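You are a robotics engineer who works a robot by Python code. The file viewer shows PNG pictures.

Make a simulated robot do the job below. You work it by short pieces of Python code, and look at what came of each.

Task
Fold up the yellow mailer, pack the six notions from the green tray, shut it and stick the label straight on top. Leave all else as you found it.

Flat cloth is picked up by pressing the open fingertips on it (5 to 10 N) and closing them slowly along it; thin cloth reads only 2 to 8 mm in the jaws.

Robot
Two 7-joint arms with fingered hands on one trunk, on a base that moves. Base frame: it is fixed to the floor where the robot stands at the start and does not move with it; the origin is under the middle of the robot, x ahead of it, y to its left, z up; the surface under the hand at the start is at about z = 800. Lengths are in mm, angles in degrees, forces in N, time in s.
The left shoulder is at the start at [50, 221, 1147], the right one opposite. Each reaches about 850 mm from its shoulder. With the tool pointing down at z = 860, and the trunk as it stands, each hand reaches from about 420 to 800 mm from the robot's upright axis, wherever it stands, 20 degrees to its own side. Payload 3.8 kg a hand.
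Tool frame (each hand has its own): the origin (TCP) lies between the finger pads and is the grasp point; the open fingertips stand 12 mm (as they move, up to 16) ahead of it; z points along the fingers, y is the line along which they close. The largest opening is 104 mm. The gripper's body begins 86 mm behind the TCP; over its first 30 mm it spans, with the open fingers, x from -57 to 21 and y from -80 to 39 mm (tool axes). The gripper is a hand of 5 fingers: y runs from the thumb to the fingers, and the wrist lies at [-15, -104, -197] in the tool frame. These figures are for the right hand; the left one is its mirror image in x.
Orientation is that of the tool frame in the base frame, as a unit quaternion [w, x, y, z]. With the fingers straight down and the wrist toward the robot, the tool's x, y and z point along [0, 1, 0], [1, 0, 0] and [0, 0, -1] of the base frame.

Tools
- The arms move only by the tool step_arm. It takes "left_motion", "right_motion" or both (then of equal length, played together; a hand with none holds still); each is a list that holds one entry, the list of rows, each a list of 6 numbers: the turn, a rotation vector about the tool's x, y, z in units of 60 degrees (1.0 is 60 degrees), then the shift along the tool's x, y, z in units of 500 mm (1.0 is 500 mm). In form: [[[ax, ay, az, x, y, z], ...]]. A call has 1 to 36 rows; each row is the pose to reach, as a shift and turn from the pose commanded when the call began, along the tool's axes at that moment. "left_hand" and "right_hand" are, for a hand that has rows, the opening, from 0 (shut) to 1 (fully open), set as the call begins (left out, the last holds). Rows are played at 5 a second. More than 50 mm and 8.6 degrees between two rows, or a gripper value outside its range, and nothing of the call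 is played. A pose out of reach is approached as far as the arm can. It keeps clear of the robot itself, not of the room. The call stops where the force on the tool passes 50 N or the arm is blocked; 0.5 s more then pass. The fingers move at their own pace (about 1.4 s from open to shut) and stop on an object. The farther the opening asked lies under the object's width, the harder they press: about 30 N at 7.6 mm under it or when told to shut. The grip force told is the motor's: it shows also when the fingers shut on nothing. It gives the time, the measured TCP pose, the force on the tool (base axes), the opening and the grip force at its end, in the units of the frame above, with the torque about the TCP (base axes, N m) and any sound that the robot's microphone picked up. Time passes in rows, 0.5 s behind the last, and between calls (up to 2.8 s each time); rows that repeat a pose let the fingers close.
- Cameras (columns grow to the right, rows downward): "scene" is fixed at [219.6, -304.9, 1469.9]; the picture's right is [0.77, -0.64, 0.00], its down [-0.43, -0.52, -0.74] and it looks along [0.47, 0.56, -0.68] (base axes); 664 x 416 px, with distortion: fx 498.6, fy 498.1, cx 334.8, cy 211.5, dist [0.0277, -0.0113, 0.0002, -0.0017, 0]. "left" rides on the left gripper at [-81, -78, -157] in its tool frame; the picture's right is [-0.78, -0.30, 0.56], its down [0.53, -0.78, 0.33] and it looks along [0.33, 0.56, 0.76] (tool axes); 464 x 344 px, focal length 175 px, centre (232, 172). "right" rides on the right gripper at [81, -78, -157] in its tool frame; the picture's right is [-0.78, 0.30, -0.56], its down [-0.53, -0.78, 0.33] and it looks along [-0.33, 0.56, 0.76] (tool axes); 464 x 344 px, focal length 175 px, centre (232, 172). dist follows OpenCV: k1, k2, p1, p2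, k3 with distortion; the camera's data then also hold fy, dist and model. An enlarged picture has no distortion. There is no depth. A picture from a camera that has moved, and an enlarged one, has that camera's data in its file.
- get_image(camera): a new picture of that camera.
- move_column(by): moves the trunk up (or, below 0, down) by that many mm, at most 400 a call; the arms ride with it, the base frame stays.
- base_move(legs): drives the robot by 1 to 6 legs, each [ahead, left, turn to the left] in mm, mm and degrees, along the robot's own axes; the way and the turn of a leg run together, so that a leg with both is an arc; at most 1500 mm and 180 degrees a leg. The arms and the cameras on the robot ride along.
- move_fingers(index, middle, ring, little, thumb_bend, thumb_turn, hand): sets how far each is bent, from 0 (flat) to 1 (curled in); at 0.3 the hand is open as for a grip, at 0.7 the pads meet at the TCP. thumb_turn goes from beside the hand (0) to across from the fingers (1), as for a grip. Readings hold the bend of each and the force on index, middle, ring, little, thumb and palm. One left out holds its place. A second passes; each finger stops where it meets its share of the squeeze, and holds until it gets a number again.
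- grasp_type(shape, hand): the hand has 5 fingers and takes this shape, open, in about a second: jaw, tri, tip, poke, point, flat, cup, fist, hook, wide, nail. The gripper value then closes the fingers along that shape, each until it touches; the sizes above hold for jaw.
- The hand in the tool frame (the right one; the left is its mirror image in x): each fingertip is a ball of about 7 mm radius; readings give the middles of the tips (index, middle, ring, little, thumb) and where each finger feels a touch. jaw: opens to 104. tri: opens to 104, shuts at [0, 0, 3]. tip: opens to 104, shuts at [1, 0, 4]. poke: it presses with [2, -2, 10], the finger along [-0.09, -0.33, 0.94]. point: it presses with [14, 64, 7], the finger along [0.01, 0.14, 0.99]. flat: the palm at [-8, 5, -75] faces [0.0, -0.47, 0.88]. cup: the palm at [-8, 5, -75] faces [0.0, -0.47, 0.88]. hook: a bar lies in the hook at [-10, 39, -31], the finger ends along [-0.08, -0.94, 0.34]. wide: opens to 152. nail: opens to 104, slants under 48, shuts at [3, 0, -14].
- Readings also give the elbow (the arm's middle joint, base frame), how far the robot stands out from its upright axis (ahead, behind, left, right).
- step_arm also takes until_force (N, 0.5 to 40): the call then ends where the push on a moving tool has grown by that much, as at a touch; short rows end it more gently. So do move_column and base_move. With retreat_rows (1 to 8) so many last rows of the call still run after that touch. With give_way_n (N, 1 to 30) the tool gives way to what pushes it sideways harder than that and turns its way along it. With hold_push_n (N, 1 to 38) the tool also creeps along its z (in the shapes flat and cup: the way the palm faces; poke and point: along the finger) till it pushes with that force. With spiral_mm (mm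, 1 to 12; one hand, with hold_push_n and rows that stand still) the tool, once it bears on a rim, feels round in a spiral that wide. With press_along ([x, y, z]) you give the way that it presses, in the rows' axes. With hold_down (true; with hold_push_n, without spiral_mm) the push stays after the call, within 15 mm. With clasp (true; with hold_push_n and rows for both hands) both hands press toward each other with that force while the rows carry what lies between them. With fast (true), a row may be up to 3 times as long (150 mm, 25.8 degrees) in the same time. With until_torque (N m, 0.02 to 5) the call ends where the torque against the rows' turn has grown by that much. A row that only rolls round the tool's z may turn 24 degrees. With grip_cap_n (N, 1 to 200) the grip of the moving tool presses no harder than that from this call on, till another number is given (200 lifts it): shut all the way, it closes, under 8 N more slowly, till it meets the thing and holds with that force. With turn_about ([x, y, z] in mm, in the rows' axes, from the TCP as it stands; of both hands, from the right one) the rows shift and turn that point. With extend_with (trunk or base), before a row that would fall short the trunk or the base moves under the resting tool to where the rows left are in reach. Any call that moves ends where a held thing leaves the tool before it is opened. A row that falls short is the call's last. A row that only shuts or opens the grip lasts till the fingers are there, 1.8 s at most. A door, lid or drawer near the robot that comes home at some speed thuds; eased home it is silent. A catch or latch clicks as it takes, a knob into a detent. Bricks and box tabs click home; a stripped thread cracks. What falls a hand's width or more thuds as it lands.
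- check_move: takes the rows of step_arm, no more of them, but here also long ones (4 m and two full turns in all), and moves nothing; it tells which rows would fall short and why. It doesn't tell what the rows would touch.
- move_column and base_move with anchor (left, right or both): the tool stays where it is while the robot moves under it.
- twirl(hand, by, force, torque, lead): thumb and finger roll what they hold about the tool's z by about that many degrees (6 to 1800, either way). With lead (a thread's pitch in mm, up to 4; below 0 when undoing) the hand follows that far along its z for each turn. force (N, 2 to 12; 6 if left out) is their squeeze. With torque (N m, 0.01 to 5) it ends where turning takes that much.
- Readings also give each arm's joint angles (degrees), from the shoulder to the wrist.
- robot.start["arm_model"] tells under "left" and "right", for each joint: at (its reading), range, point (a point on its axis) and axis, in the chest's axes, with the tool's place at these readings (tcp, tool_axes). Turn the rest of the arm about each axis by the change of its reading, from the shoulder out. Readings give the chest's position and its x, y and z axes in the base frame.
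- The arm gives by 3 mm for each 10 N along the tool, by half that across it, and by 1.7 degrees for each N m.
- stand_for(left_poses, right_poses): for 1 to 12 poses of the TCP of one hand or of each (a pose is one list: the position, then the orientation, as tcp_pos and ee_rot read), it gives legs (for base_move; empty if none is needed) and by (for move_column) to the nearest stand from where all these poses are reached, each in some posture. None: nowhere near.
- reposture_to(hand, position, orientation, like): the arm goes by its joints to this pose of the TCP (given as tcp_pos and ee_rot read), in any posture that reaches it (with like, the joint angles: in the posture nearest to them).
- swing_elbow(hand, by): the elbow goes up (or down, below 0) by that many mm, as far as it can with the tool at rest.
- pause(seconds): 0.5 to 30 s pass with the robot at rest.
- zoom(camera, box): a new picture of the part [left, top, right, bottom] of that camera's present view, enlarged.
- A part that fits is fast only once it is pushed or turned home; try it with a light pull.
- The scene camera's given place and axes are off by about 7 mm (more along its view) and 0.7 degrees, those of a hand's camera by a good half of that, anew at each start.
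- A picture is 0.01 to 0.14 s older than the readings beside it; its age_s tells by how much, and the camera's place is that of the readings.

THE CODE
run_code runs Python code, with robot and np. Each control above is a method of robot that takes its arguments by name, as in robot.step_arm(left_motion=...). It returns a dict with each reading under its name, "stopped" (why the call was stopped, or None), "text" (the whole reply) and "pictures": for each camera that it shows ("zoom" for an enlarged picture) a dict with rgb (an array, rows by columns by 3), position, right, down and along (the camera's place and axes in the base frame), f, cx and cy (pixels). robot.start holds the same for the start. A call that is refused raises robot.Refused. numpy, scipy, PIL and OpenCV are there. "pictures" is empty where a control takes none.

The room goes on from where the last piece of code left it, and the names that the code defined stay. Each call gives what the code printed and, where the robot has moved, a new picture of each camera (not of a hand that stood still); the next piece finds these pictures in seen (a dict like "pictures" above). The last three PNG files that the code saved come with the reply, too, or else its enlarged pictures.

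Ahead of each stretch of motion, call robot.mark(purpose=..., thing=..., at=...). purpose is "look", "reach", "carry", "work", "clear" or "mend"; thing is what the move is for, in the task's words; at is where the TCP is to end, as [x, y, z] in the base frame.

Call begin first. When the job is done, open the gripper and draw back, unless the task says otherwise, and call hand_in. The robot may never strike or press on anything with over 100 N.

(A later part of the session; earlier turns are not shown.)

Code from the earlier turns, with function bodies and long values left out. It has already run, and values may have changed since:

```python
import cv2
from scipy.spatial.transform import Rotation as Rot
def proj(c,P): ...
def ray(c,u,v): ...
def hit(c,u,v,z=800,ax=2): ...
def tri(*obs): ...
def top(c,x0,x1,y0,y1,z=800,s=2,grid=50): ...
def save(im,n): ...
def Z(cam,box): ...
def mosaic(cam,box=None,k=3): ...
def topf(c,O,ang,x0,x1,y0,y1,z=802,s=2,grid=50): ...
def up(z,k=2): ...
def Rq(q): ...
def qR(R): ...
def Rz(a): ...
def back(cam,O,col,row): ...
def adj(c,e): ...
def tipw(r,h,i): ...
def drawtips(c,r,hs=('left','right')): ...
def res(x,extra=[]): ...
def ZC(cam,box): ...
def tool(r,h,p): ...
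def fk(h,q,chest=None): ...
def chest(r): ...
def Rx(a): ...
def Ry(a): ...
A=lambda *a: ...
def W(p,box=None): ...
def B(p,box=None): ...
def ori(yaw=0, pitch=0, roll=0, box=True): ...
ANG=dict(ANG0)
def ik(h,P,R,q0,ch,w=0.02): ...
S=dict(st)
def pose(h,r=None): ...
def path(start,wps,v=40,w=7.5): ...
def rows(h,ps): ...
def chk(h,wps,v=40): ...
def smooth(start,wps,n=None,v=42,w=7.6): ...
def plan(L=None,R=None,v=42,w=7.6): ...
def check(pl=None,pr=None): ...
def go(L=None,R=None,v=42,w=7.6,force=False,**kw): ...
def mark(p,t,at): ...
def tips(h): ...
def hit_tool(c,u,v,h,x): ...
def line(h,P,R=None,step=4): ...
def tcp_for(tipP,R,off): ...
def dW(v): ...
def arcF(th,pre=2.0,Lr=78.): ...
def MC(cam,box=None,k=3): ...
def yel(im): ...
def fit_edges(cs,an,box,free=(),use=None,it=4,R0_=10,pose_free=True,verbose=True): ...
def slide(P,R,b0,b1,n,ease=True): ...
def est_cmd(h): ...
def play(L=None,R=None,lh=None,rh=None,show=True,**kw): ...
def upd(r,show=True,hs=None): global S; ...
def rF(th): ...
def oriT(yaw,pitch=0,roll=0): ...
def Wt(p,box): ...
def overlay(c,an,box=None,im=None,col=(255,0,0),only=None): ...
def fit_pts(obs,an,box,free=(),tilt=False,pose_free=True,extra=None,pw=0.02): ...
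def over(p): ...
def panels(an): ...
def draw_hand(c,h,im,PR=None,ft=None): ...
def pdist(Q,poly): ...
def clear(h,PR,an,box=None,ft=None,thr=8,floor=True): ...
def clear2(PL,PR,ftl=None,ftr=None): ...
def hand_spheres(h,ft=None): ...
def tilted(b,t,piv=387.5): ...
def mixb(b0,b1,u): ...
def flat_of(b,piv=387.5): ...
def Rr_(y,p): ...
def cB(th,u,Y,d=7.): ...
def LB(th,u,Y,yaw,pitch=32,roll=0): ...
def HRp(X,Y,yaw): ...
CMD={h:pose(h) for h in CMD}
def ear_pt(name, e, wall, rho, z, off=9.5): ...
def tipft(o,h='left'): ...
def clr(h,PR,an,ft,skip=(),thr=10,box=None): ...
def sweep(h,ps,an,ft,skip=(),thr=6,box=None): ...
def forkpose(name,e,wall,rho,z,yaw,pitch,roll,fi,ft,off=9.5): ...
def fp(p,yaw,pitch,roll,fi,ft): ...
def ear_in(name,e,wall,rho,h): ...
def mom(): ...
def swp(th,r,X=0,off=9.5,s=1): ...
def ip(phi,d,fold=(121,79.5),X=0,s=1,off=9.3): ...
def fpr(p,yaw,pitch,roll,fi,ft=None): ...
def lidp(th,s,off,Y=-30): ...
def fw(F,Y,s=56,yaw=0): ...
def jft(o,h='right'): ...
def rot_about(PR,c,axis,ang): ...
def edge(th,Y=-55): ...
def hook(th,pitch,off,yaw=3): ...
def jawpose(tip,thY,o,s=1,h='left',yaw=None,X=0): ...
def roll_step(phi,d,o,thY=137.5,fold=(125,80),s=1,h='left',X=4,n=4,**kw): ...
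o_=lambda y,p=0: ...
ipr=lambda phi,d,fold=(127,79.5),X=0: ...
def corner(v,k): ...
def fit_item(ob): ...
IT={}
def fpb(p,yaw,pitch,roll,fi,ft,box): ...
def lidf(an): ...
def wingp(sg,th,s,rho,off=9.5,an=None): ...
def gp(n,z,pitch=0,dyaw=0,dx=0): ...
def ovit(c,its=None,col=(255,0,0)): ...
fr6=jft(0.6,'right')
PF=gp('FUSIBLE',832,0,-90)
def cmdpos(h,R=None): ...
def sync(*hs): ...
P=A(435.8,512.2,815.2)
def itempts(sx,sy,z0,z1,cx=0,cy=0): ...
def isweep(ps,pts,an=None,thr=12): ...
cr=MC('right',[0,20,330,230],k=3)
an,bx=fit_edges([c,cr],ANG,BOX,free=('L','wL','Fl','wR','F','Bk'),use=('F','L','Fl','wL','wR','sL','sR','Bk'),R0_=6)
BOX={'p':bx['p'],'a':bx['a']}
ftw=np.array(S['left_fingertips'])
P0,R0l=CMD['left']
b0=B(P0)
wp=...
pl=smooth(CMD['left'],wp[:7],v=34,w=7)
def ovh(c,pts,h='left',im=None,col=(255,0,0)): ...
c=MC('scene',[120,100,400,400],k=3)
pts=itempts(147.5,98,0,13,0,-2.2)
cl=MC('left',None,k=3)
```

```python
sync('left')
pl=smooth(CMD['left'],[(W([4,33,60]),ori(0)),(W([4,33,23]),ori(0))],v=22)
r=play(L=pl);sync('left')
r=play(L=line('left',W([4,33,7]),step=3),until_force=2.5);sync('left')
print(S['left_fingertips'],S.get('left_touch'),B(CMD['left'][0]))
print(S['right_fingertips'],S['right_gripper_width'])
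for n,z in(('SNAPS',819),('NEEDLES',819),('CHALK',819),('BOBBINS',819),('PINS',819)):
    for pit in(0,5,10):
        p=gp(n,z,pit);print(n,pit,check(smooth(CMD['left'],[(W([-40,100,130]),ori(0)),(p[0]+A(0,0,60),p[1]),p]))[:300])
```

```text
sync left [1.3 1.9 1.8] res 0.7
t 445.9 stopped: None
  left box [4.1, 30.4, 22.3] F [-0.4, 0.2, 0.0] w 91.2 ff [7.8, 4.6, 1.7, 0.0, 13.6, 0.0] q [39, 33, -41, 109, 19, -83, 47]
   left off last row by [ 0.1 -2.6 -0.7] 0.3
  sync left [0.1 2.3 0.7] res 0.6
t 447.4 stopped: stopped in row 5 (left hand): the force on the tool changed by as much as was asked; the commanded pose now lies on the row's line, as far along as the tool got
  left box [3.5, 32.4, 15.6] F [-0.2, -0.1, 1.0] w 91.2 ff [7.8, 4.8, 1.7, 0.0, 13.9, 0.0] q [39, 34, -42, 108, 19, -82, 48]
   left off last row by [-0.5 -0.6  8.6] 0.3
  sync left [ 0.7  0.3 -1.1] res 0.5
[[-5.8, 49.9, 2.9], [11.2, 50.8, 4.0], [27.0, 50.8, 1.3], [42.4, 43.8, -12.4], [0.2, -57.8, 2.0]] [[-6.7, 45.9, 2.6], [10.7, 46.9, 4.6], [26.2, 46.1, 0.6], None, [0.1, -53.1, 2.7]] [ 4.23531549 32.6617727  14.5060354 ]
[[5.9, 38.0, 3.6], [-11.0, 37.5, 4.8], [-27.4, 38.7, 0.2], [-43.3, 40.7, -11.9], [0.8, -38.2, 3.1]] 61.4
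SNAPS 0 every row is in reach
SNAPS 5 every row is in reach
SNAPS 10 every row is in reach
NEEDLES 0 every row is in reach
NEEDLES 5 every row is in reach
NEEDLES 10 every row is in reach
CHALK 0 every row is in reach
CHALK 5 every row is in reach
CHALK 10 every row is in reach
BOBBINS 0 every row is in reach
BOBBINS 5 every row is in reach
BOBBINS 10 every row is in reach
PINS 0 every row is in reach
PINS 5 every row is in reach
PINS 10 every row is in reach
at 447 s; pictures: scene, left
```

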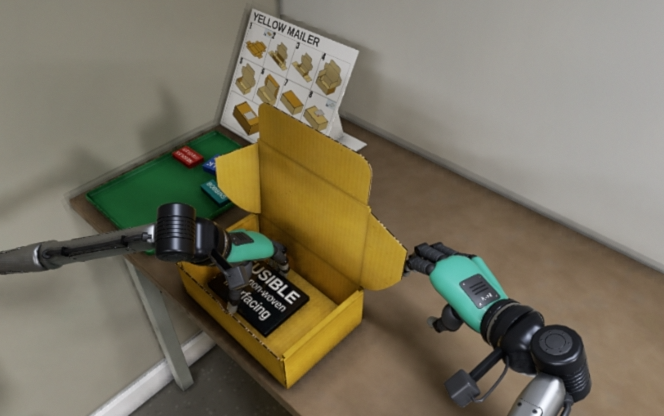

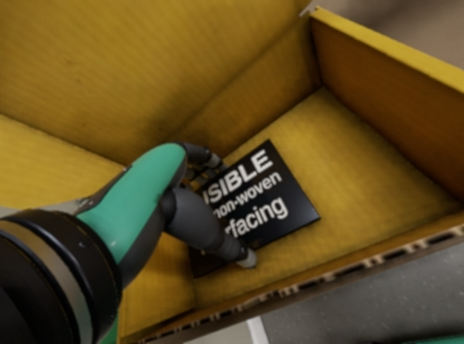

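```python
def wft(wd):  # left tips for an opening in mm
    return jft(wd/104,'left')
def outpath(n,zend,pit=0,dx=0,dy=0,hold=2,v=40):
    P0,R0l=CMD['left'];b=B(P0);g=gp(n,zend,pit,dx=dx);g=(g[0]+g[1][:,1]*dy,g[1]);e=B(g[0]);yw=IT[n][2]-BOX['a']
    wp=[(W([b[0],b[1],max(b[2]+20,60)]),R0l),(W([b[0]-10,b[1]+8,108]),R0l),(W([-38,max(b[1]+50,135),120]),ori(0,pit/2)),(W([-32,235,118]),ori(yw*.3,pit))]
    if e[0]>60: wp+=[(W([60,max(e[1],305),104]),ori(yw*.7,pit))]
    wp+=[(W([e[0]-4,e[1]+2,max(e[2]+25,70)]),g[1]),g]
    return [CMD['left']]*hold+smooth(CMD['left'],wp,v=v)
pl=outpath('SNAPS',852,3,dy=-3);print(len(pl),check(pl),sweep('left',pl[3:],ANG,wft(108),thr=16))
print(np.round([B(p[0]) for p in pl]).tolist())
```

```text
19 every row is in reach {'tt-F': (14, 0), 't0-Bk': (11, 0), 't1-Bk': (11, 0), 't2-Bk': (11, 0), 't0-L': (15, 0), 't1-L': (15, 0), 't2-L': (13, 0), 't3-L': (16, 0), 'f3-wL': (13, 3), 't3-wL': (10, 3), 'f1-wL': (12, 4), 't1-wL': (12, 4), 'f2-wL': (12, 4), 't2-wL': (12, 4), 'f0-wL': (14, 5), 't0-wL': (15, 5), 't0-floor': (16, 15), 't1-floor': (15, 15), 'tt-floor': (10, 15)}
[[4.0, 33.0, 15.0], [4.0, 33.0, 15.0], [4.0, 33.0, 40.0], [4.0, 33.0, 70.0], [-3.0, 38.0, 104.0], [-14.0, 54.0, 113.0], [-30.0, 91.0, 118.0], [-38.0, 133.0, 120.0], [-36.0, 172.0, 120.0], [-34.0, 212.0, 119.0], [-29.0, 247.0, 117.0], [-2.0, 279.0, 113.0], [37.0, 301.0, 108.0], [71.0, 304.0, 102.0], [111.0, 297.0, 97.0], [151.0, 289.0, 92.0], [182.0, 282.0, 85.0], [197.0, 277.0, 75.0], [201.0, 275.0, 50.0]]
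at 447 s; pictures: scene
```

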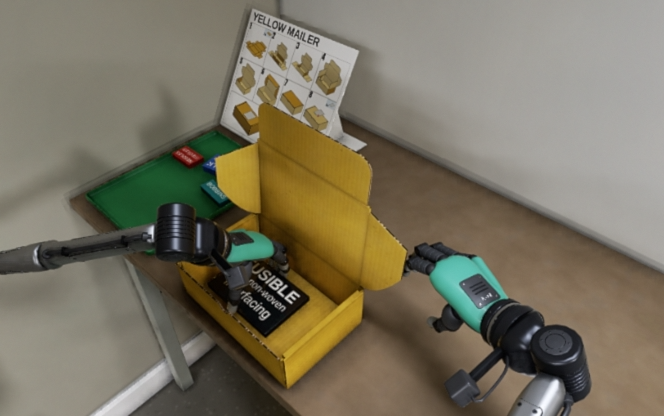

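```python
def outpath(n,zend,pit=0,dx=0,dy=0,hold=2,v=40,bow=-38):
    P0,R0l=CMD['left'];b=B(P0);g=gp(n,zend,pit,dx=dx);g=(g[0]+g[1][:,1]*dy,g[1]);e=B(g[0]);yw=IT[n][2]-BOX['a']
    wp=[(W([b[0],b[1],max(b[2]+20,60)]),R0l),(W([b[0]-12,b[1]+6,108]),R0l),(W([bow,max(b[1]+50,128),120]),ori(0,pit/2)),(W([bow+6,235,118]),ori(yw*.3,pit))]
    if e[0]>60: wp+=[(W([60,max(e[1],305),104]),ori(yw*.7,pit))]
    if zend<860: wp+=[(W([e[0]-4,e[1]+2,max(e[2]+25,70)]),g[1])]
    return [CMD['left']]*hold+smooth(CMD['left'],wp+[g],v=v)
pl=outpath('SNAPS',866,3,dy=-3,bow=-46);print(len(pl),check(pl),sweep('left',pl[3:],ANG,wft(108),thr=16))
mark('reach','SNAPS box (notion)',pl[-1][0])
r=play(L=pl,lh=0.71);sync('left')
cl=MC('left',[100,60,400,335],k=4);save(ovit(cl),'l.png')
c=MC('scene',[120,60,460,416],k=3);save(overlay(c,ANG,only=('L','Fl','wL','wR','F')),'s.png')
```

```text
19 every row is in reach {'tt-F': (14, 0), 't0-Bk': (11, 0), 't1-Bk': (11, 0), 't2-Bk': (11, 0), 't0-L': (16, 0), 't1-L': (15, 0), 't2-L': (14, 0), 't3-L': (16, 0)}
t 452.8 stopped: None
  left box [199.6, 273.2, 62.8] F [-1.0, -0.0, -0.2] w 108.0 ff [0.0, 0.0, 0.0, 0.0, 0.0, 0.0] q [67, 30, -28, 44, 44, -58, -7]
   left off last row by [-1.3 -2.  -1.3] 0.3
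  sync left [1.  2.  1.7] res 0.6
at 453 s; pictures: scene, left, l.png, s.png
```

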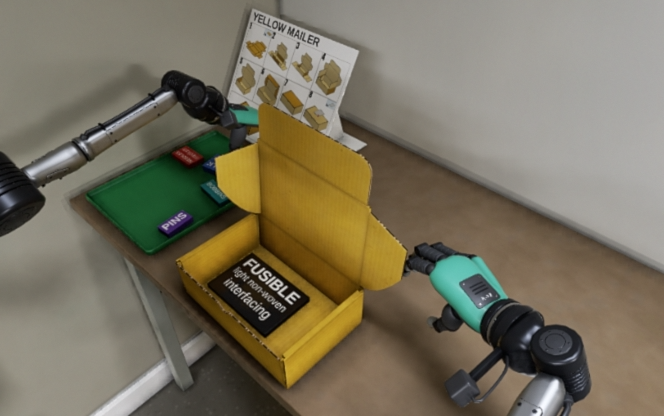

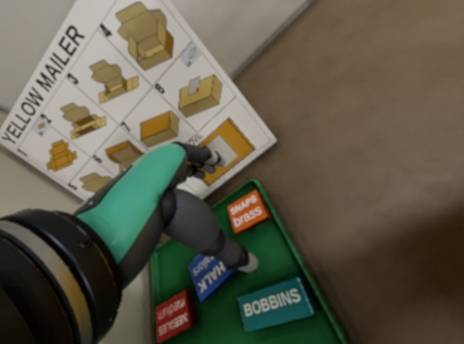

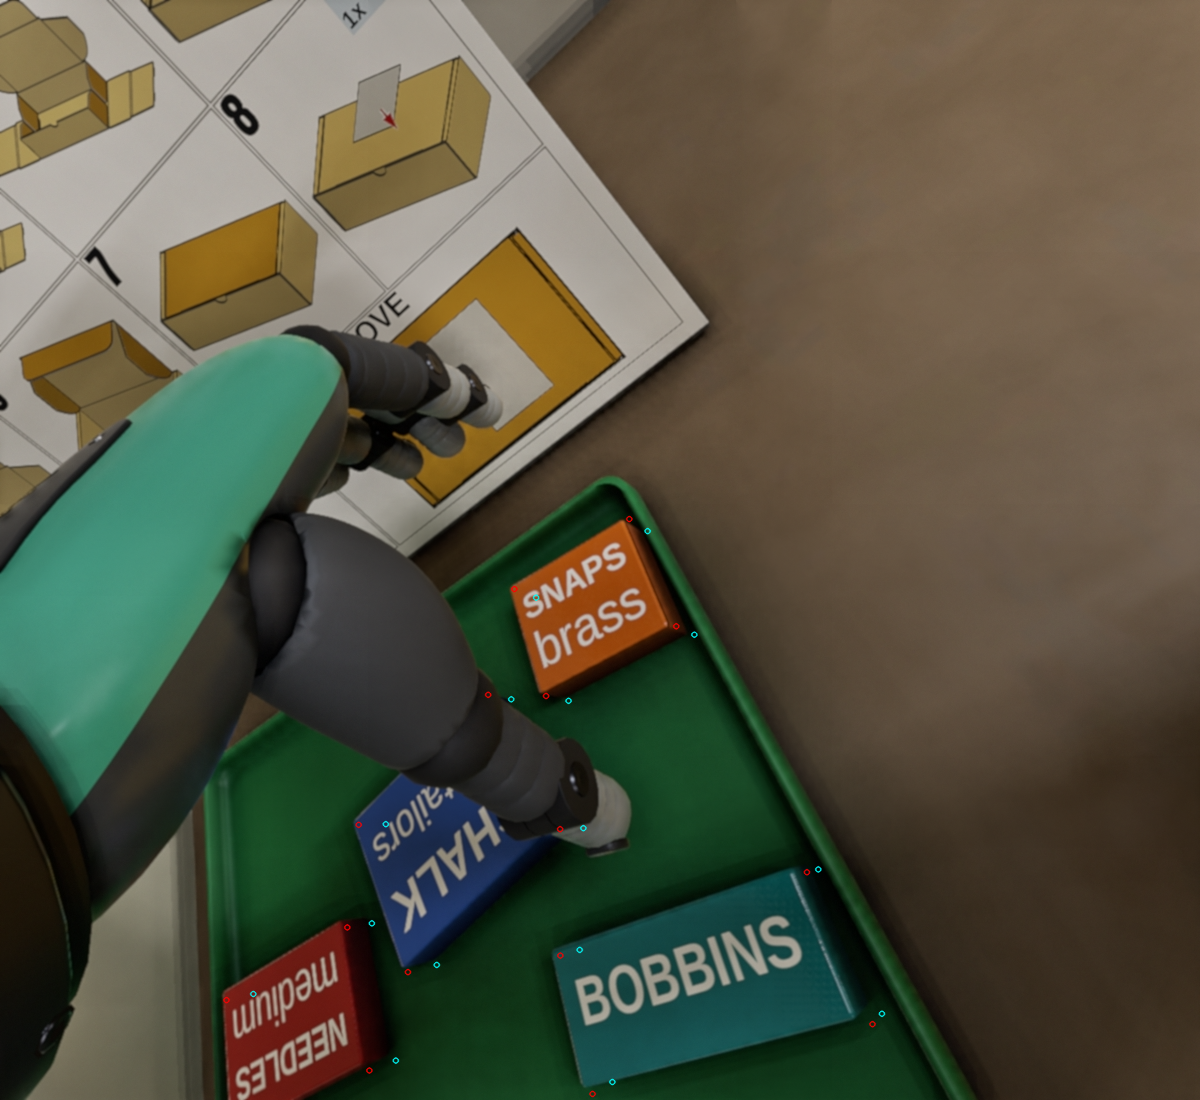

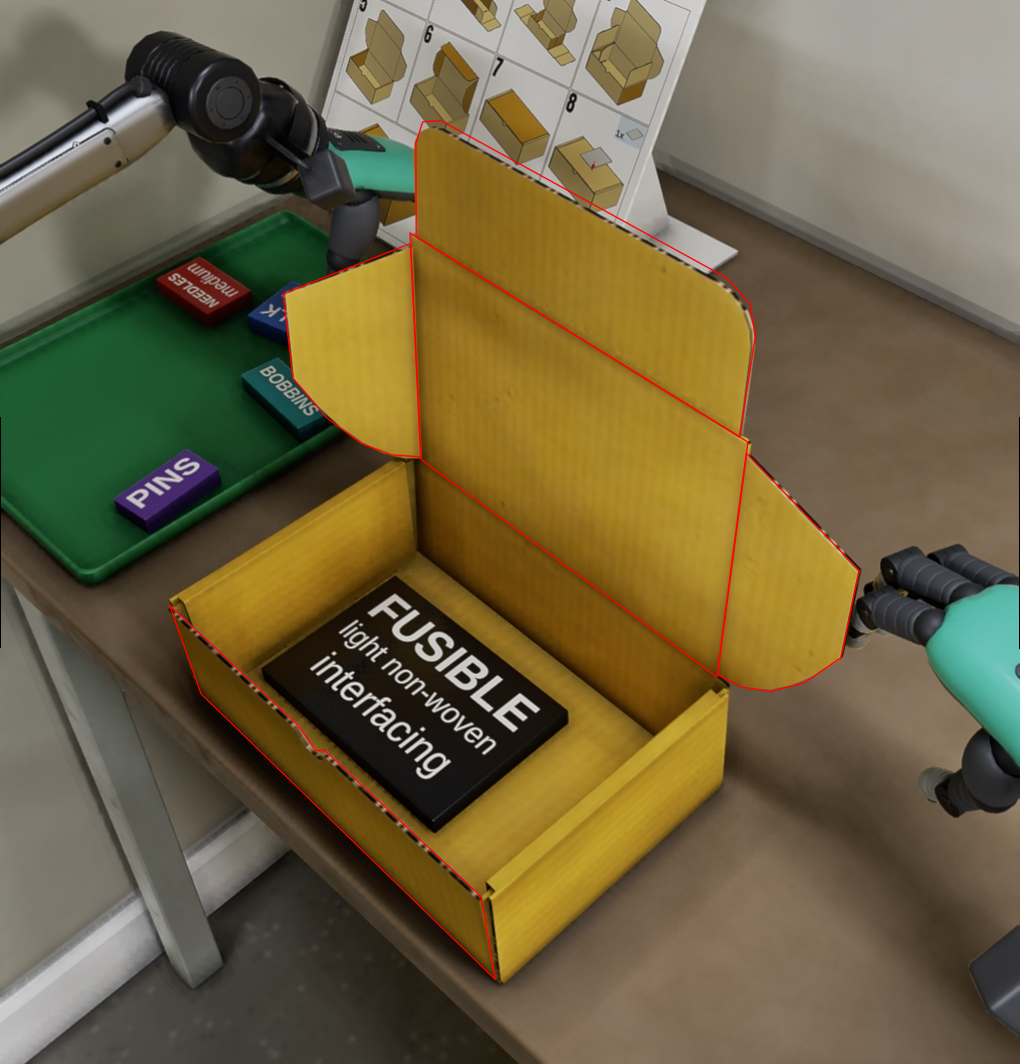

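```python
for uv,z in(((555,512),816),((560,520),816),((500,556),816),((504,564),816),((511,586),823.6),((624,519),823.6),((671,625),823.6),((541,694),823.6),((553,950),821.5),((794,869),821.5),((856,1015),821.5),((584,1084),821.5),((354,820),822.6),((404,965),822.6),((343,922),820),((223,992),820)):
    print(uv,np.round(hit(cl,uv[0],uv[1],z),1))
CARD_L=MC('left',[150,70,290,200],k=6);save(CARD_L['rgb'],'card.png')
```

```text
(555, 512) [692.5 439.3 816. ]
(560, 520) [688.4 438.4 816. ]
(500, 556) [688.3 467.  816. ]
(504, 564) [684.4 466.2 816. ]
(511, 586) [670.5 461.2 823.6]
(624, 519) [671.3 412.7 823.6]
(671, 625) [632.2 411.2 823.6]
(541, 694) [630.9 460.7 823.6]
(553, 950) [565.5 479.2 821.5]
(794, 869) [565.5 405.8 821.5]
(856, 1015) [537.  405.6 821.5]
(584, 1084) [536.7 479.  821.5]
(354, 820) [620.4 549.3 822.6]
(404, 965) [573.9 533.8 822.6]
(343, 922) [591.8 561.6 820. ]
(223, 992) [585.2 626.1 820. ]
at 453 s; pictures: card.png
```

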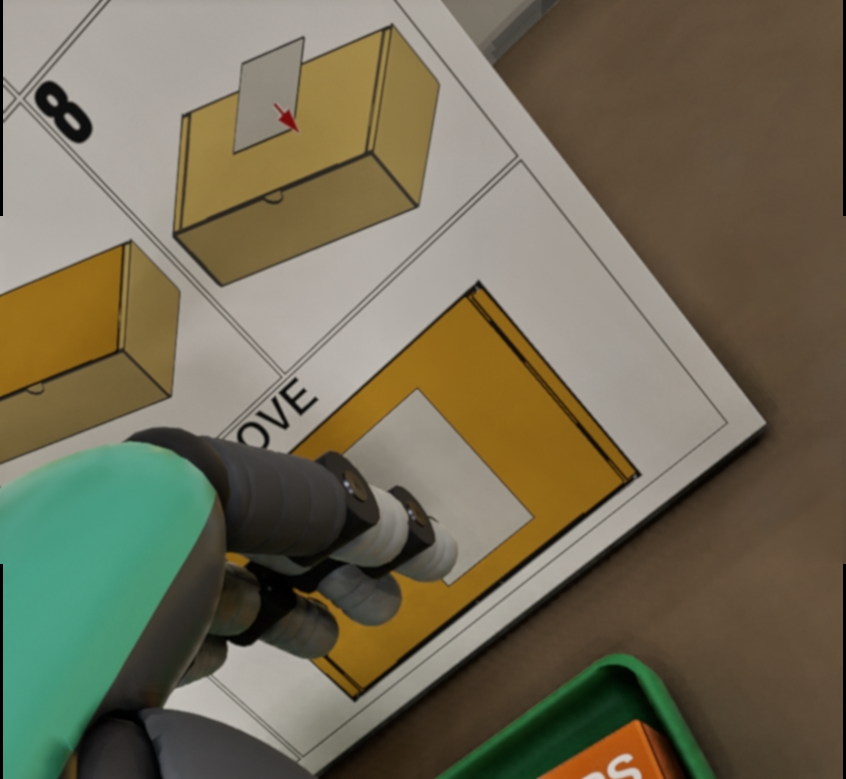

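```python
IT['SNAPS'][:2]=(651.2,436.4);IT['BOBBINS'][:2]=(551.2,442.3)
Rg=ori(1.7,3,box=False)
pl=smooth(CMD['left'],[(A(646,431,838),Rg),(A(645.5,431,829),Rg),(A(643,431,819.5),Rg)],n=7)
mark('reach','SNAPS box (notion)',pl[-1][0])
r=play(L=pl,lh=56/152);sync('left');print(S['left_tcp_pos'],S['left_fingertips'],S.get('left_touch'))
if not r['stopped'] and max(S['left_finger forces'])<2:
    r=play(L=[CMD['left']]*3,lh=0.15,grip_cap_n=12);print(S['left_fingertips'],S.get('left_touch'),S['left_grasp_force'])
cl=MC('left',[100,60,400,335],k=4);save(ovit(cl),'l.png')
```

```text
t 454.7 stopped: None
  left box [197.5, 271.5, 17.2] F [0.6, -0.8, 0.8] w 55.1 ff [0.0, 0.0, 0.0, 0.1, 0.0, 0.0] q [64, 29, -27, 42, 43, -52, -8]
  sync left [-0.6  0.7 -0.2] res 0.8
[644.2, 431.0, 818.9] [[-6.0, 35.3, 4.7], [11.3, 35.7, 3.9], [27.5, 36.5, 0.4], [42.2, 37.4, -11.5], [0.4, -35.7, 2.6]] [[-6.7, 45.9, 2.6], [10.7, 46.9, 4.6], [26.2, 46.1, 0.6], None, [0.1, -53.1, 2.7]]
t 456.1 stopped: None
  left box [197.9, 271.4, 17.4] F [0.3, -0.1, 0.6] w 36.0 ff [5.9, 2.9, 1.6, 0.0, 10.6, 0.0] q [64, 28, -27, 41, 43, -52, -8]
   left off last row by [ 2.1 -1.  -0.2] 0.4
[[-5.6, 23.7, 4.1], [11.3, 23.7, 3.6], [27.7, 24.0, -0.1], [43.1, 21.1, -12.1], [0.6, -26.2, 2.6]] [[-4.9, 18.9, 3.9], [10.9, 19.0, 3.2], [28.4, 18.8, 1.1], None, [0.4, -20.9, 2.1]] 12.1
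at 456 s; pictures: scene, left, l.png
```

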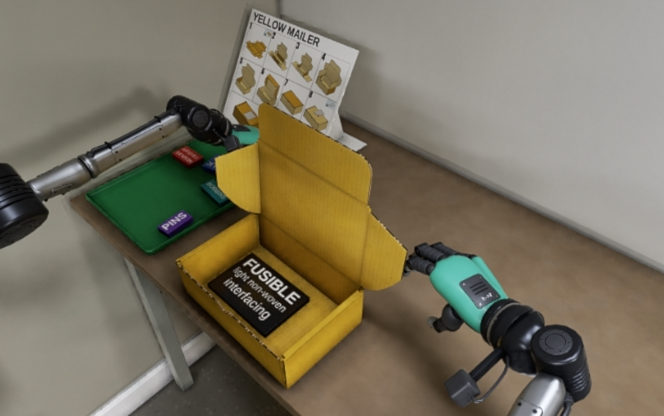

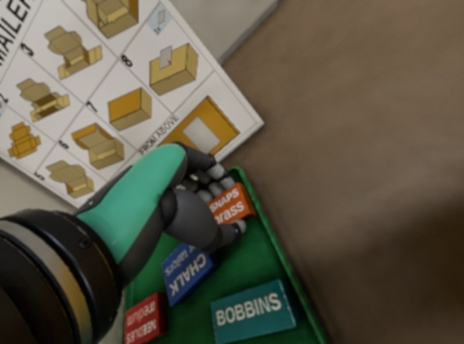

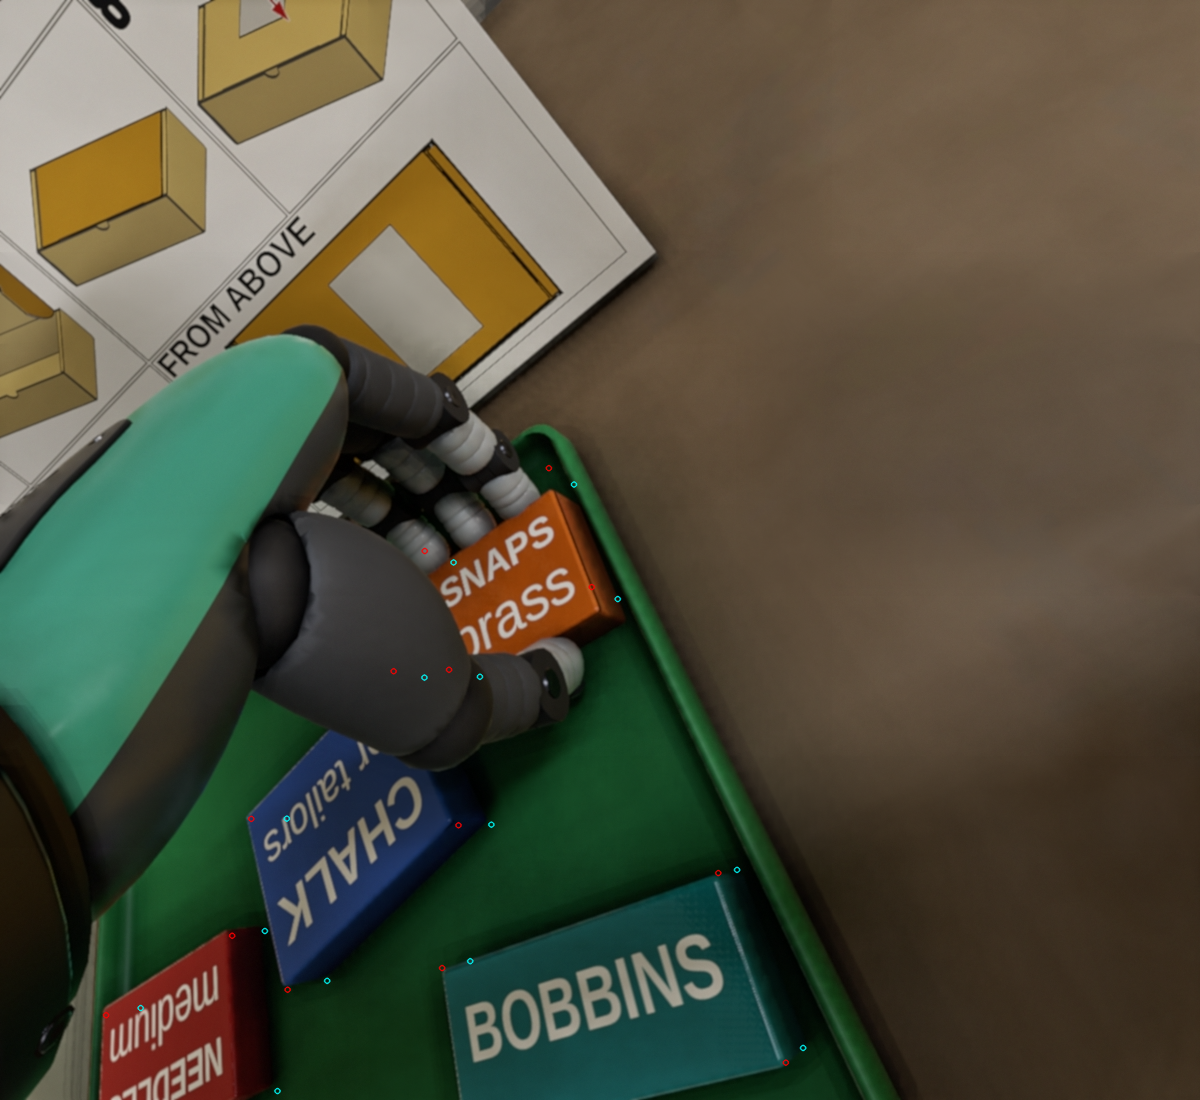

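```python
CARD_L2=MC('left',[150,80,270,180],k=6);save(CARD_L2['rgb'],'card.png')
def inpath(X,Y,z,pit=0,bow=-26,v=40,yaw=0):
    P0,R0l=CMD['left'];b=B(P0);Rb=Rz(-BOX['a'])@R0l;yw=np.degrees(np.arctan2(Rb[1,1],Rb[0,1]));Re=ori(yaw,pit)
    wp=[(P0+A(0,0,16),R0l),(W(b+A(-6,0,52)),R0l)]
    if b[0]>60: wp+=[(W([60,max(min(b[1],330),300),102]),ori(yw*.6,pit))]
    wp+=[(W([bow+4,235,120]),ori(yw*.2,pit)),(W([bow,140,122]),ori(0,pit)),(W([X-4,Y+10,112]),Re),(W([X,Y,max(70,z+20)]),Re),(W([X,Y,z]),Re)]
    return smooth(CMD['left'],wp,v=v)
def setdown(X,Y,z,pit=0,f=2.5):
    r=play(L=line('left',W([X,Y,z]),step=3),until_force=f);sync('left');print('cmd',np.round(B(CMD['left'][0]),1),S.get('left_touch'));return r
sync('left')
pl=inpath(6,-85,25,3);ftn=np.array(S['left_fingertips']);pts=itempts(49.3,39.3,-5,15.5,5.4,-1)
print(len(pl),check(pl),sweep('left',pl[2:],ANG,ftn,thr=16),isweep(pl,pts,thr=16),clear2(pl[-4],pose('right'),ftn,fr6))
```

```text
sync left [-1.3  0.6  0.3] res 1.3
20 every row is in reach {'f1-wL': (12, 8), 't0-base': (13, 17), 't1-base': (13, 17), 'tt-base': (12, 17), 't0-floor': (15, 17), 't1-floor': (16, 17), 'tt-floor': (14, 17)} {} ('f0', 'f0', 107)
at 456 s; pictures: scene, card.png
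```

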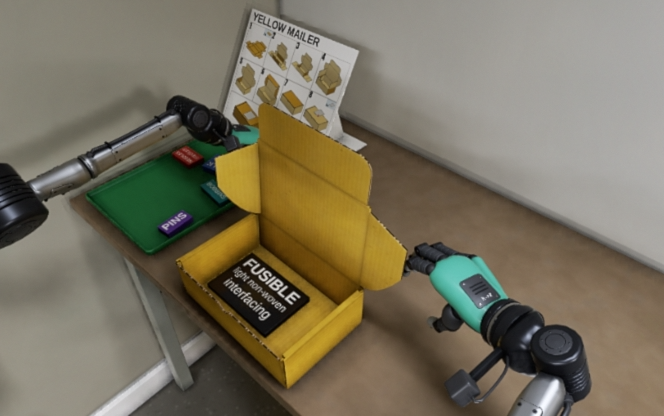

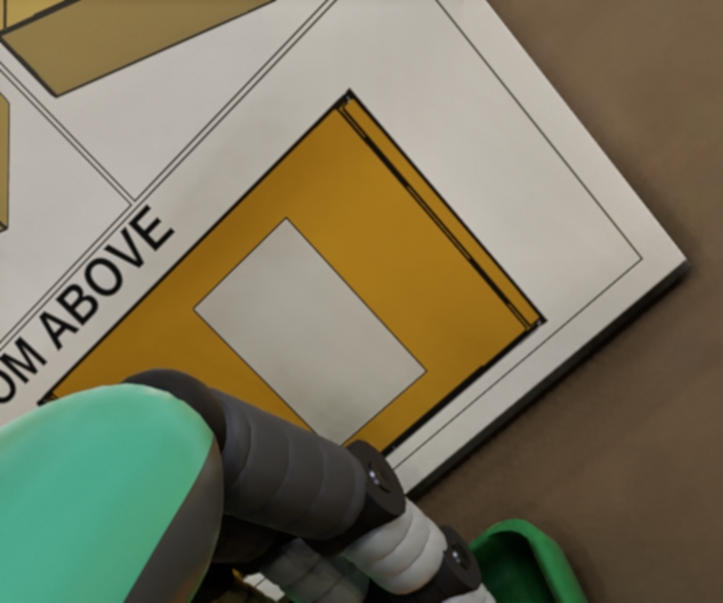

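```python
pl=inpath(6,-85,25,3,bow=-30)
mark('carry','SNAPS box (notion)',W([6,-85,16]))
r=play(L=pl);sync('left')
if not r['stopped']: setdown(6,-85,10)
cl=MC('left',[100,60,400,335],k=4);save(cl['rgb'],'l.png')
```

```text
t 460.5 stopped: None
  left box [7.4, -85.9, 25.4] F [0.2, 0.8, 0.9] w 36.2 ff [5.8, 3.0, 2.0, 0.1, 10.5, 0.1] q [48, 18, -53, 100, 10, -86, 55]
  sync left [-0.5  0.4  0.1] res 1.1
t 462.2 stopped: stopped in row 6 (left hand): the force on the tool changed by as much as was asked; the commanded pose now lies on the row's line, as far along as the tool got
  left box [5.4, -84.5, 17.0] F [-0.2, -0.6, 1.2] w 36.5 ff [5.9, 3.0, 2.2, 0.0, 10.7, 0.0] q [46, 18, -54, 99, 9, -85, 56]
   left off last row by [-0.6  0.5  7. ] 0.3
  sync left [ 0.5 -0.7 -0.7] res 0.8
cmd [  5.9 -85.2  16.3] [[-4.5, 20.0, 3.0], [10.5, 19.3, 2.8], [28.2, 18.6, 0.9], None, [1.4, -19.9, 3.7]]
at 462 s; pictures: scene, left, l.png
```

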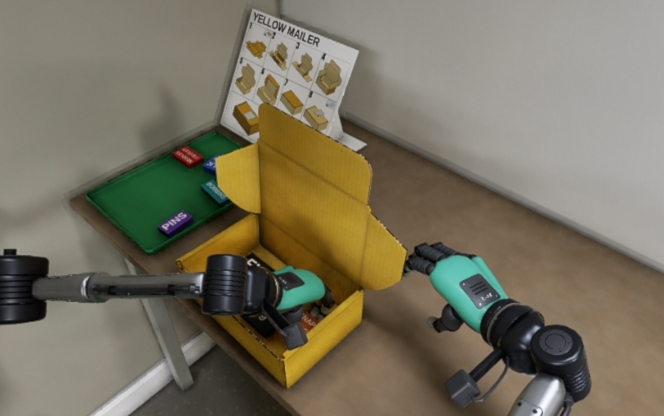

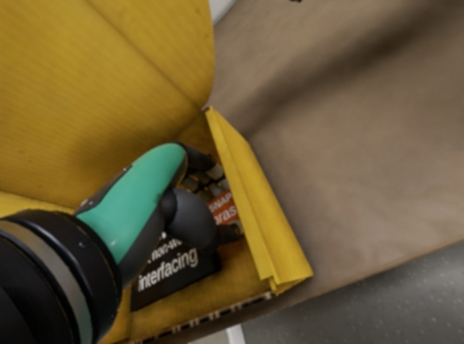

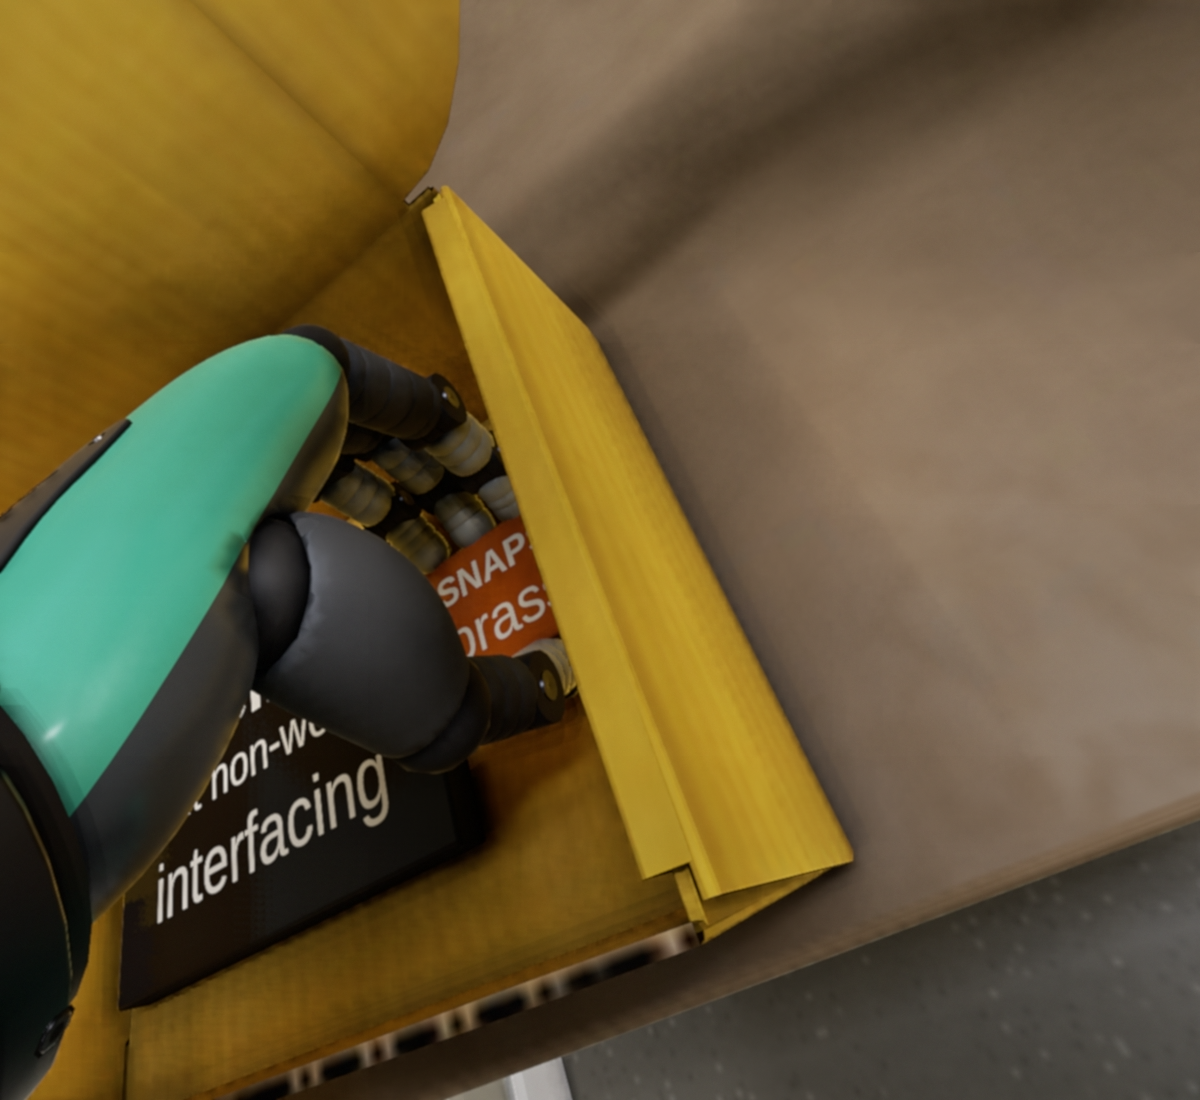

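```python
IT['NEEDLES'][:2]=(568.3,590.8)
pl=outpath('NEEDLES',817.5,2,dx=-8,bow=-34);pl=pl[:-1]+[((pl[-2][0]+pl[-1][0]*2)/3,pl[-1][1]),pl[-1]]
t=check(pl);sw=sweep('left',pl[3:-3],ANG,wft(60),thr=14);print(len(pl),t,sw);print(np.round([B(p[0]) for p in pl[-8:]]).tolist())
assert 'every row' in t and all(v[0]>7 for v in sw.values())
mark('reach','NEEDLES box (notion)',pl[-1][0])
r=play(L=pl,lh=60/152);sync('left');print(S['left_tcp_pos'])
if not r['stopped'] and max(S['left_finger forces'])<1:
    r=play(L=[CMD['left']]*3,lh=0.15,grip_cap_n=12);print(S['left_fingertips'],S.get('left_touch'),S['left_grasp_force'])
cl=MC('left',[100,60,400,335],k=4);save(ovit(cl),'l.png')
c=MC('scene',[120,60,460,416],k=3);save(overlay(c,ANG,only=('L','Fl','wL','wR','F')),'s.png')
```

```text
25 every row is in reach {'f2-wL': (13, 7), 'f0-wL': (13, 8)}
[[32.0, 406.0, 110.0], [51.0, 426.0, 106.0], [75.0, 431.0, 100.0], [112.0, 432.0, 87.0], [132.0, 431.0, 69.0], [135.0, 431.0, 45.0], [136.0, 430.0, 26.0], [136.0, 429.0, 16.0]]
t 468.6 stopped: None
  left box [135.1, 430.3, 14.9] F [0.1, -0.0, 0.8] w 58.7 ff [0.0, 0.0, 0.1, 0.0, 0.0, 0.0] q [60, 41, -18, 38, 54, -54, -23]
  sync left [-0.5  0.1  0.6] res 0.8
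[568.1, 583.7, 816.6]
t 470.1 stopped: None
  left box [135.2, 430.3, 15.3] F [0.1, -0.0, 0.7] w 33.2 ff [6.8, 2.9, 1.6, 0.1, 11.1, 0.1] q [60, 41, -18, 38, 53, -54, -23]
[[-6.3, 22.7, 3.1], [10.9, 22.8, 4.1], [27.8, 22.2, 1.1], [41.4, 19.6, -12.0], [-0.6, -27.2, 2.8]] [[-6.8, 19.2, 5.3], [11.1, 17.4, 3.9], [26.9, 16.7, 1.4], None, [-1.5, -22.0, 3.4]] 12.0
at 470 s; pictures: scene, left, l.png, s.png
```

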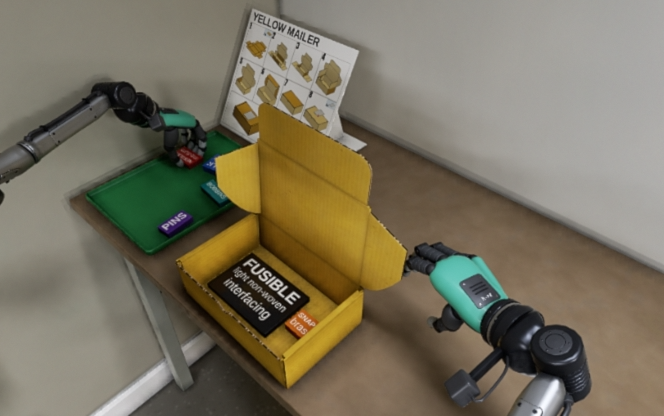

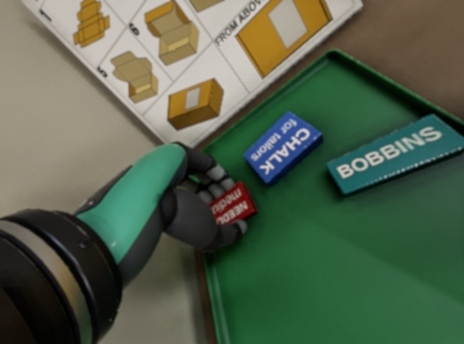

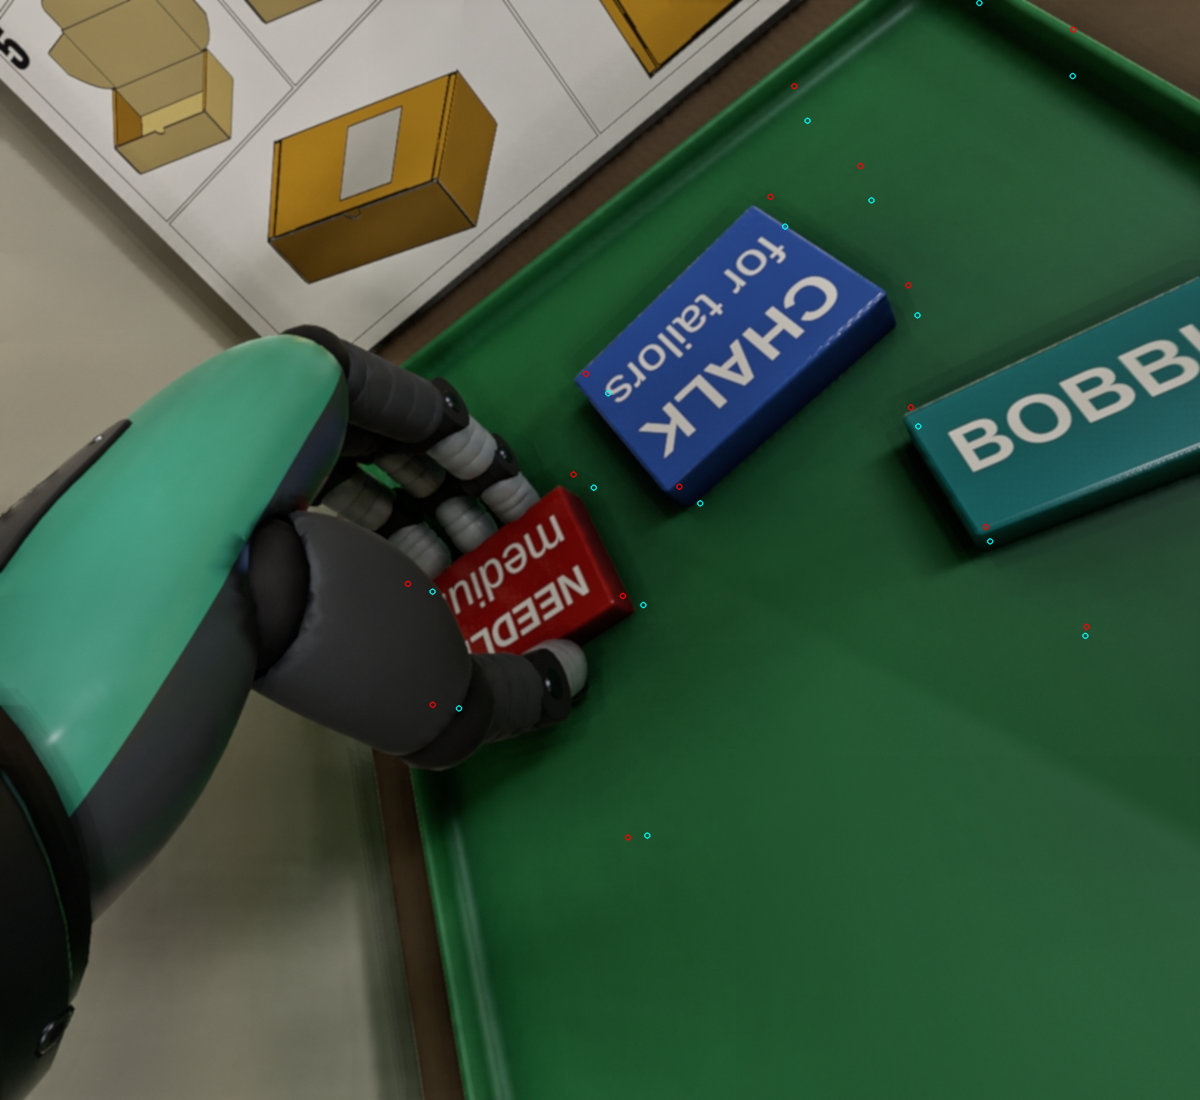

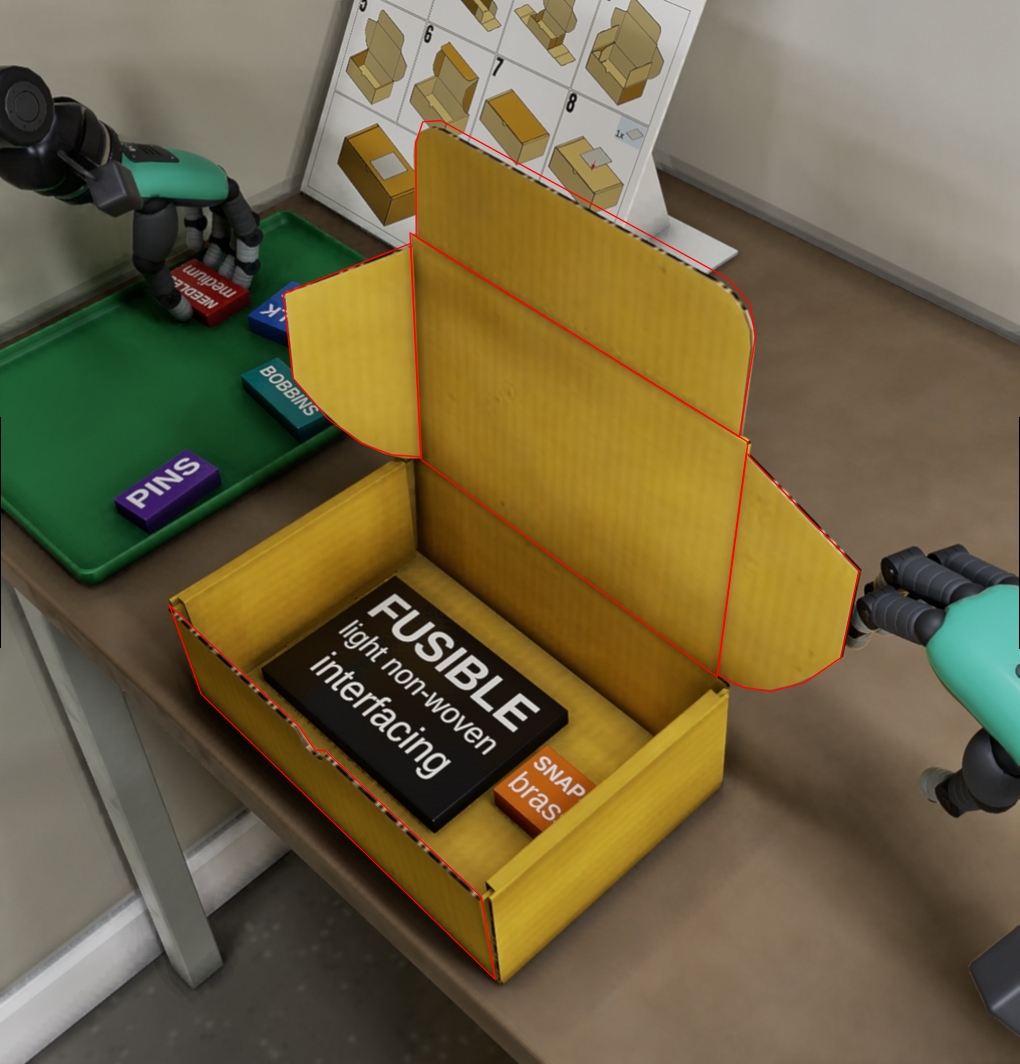

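```python
CARD_L3=MC('left',[225,0,345,90],k=6);save(CARD_L3['rgb'],'card.png')
for uv in((751,206),(885,293),(668,492),(576,381),(904,417),(980,535),(560,487),(609,603)): print(uv,np.round(hit(cl,uv[0],uv[1],819),1))
sync('left')
pl=inpath(4,-15,38,2,bow=-30);ftn=np.array(S['left_fingertips']);pts=itempts(65,39,-3,14,10,-2)
t=check(pl);sw=sweep('left',pl[3:],ANG,ftn,thr=14);isw=isweep(pl,pts,thr=14);print(len(pl),t,sw,isw)
assert 'every row' in t and all(v[0]>7 for v in list(sw.values())+list(isw.values()))
mark('carry','NEEDLES box (notion)',W([4,-15,28]))
r=play(L=pl);sync('left')
if not r['stopped']: setdown(4,-15,20)
cl=MC('left',[100,60,400,335],k=4);save(cl['rgb'],'l.png')
```

```text
(751, 206) [643.5 486.7 819. ]
(885, 293) [596.2 471.1 819. ]
(668, 492) [573.7 536.9 819. ]
(576, 381) [620.7 552.4 819. ]
(904, 417) [565.3 481.4 819. ]
(980, 535) [535.9 480.8 819. ]
(560, 487) [590.  566.3 819. ]
(609, 603) [552.7 560.9 819. ]
  sync left [-0.1  0.5  1.1] res 1.1
18 every row is in reach {} {}
t 474.2 stopped: None
  left box [3.4, -14.8, 37.2] F [0.4, 0.7, 0.2] w 33.1 ff [6.6, 3.6, 1.0, 0.1, 11.3, 0.1] q [43, 28, -46, 108, 15, -86, 51]
  sync left [ 0.6 -0.1 -1.5] res 0.7
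t 475.9 stopped: stopped in row 6 (left hand): the force on the tool changed by as much as was asked; the commanded pose now lies on the row's line, as far along as the tool got
  left box [2.5, -16.0, 25.6] F [1.1, -1.1, -1.1] w 33.6 ff [6.4, 4.2, 1.2, 0.0, 11.4, 0.1] q [42, 27, -46, 107, 14, -84, 51]
   left off last row by [-1.6 -0.8  5.9] 0.3
  sync left [1.7 0.8 0.4] res 0.7
cmd [  4.2 -15.2  26.3] [[-5.2, 19.0, 4.3], [10.4, 18.2, 3.0], [28.5, 16.5, 1.1], None, [0.1, -21.0, 3.2]]
at 476 s; pictures: scene, left, card.png, l.png
```

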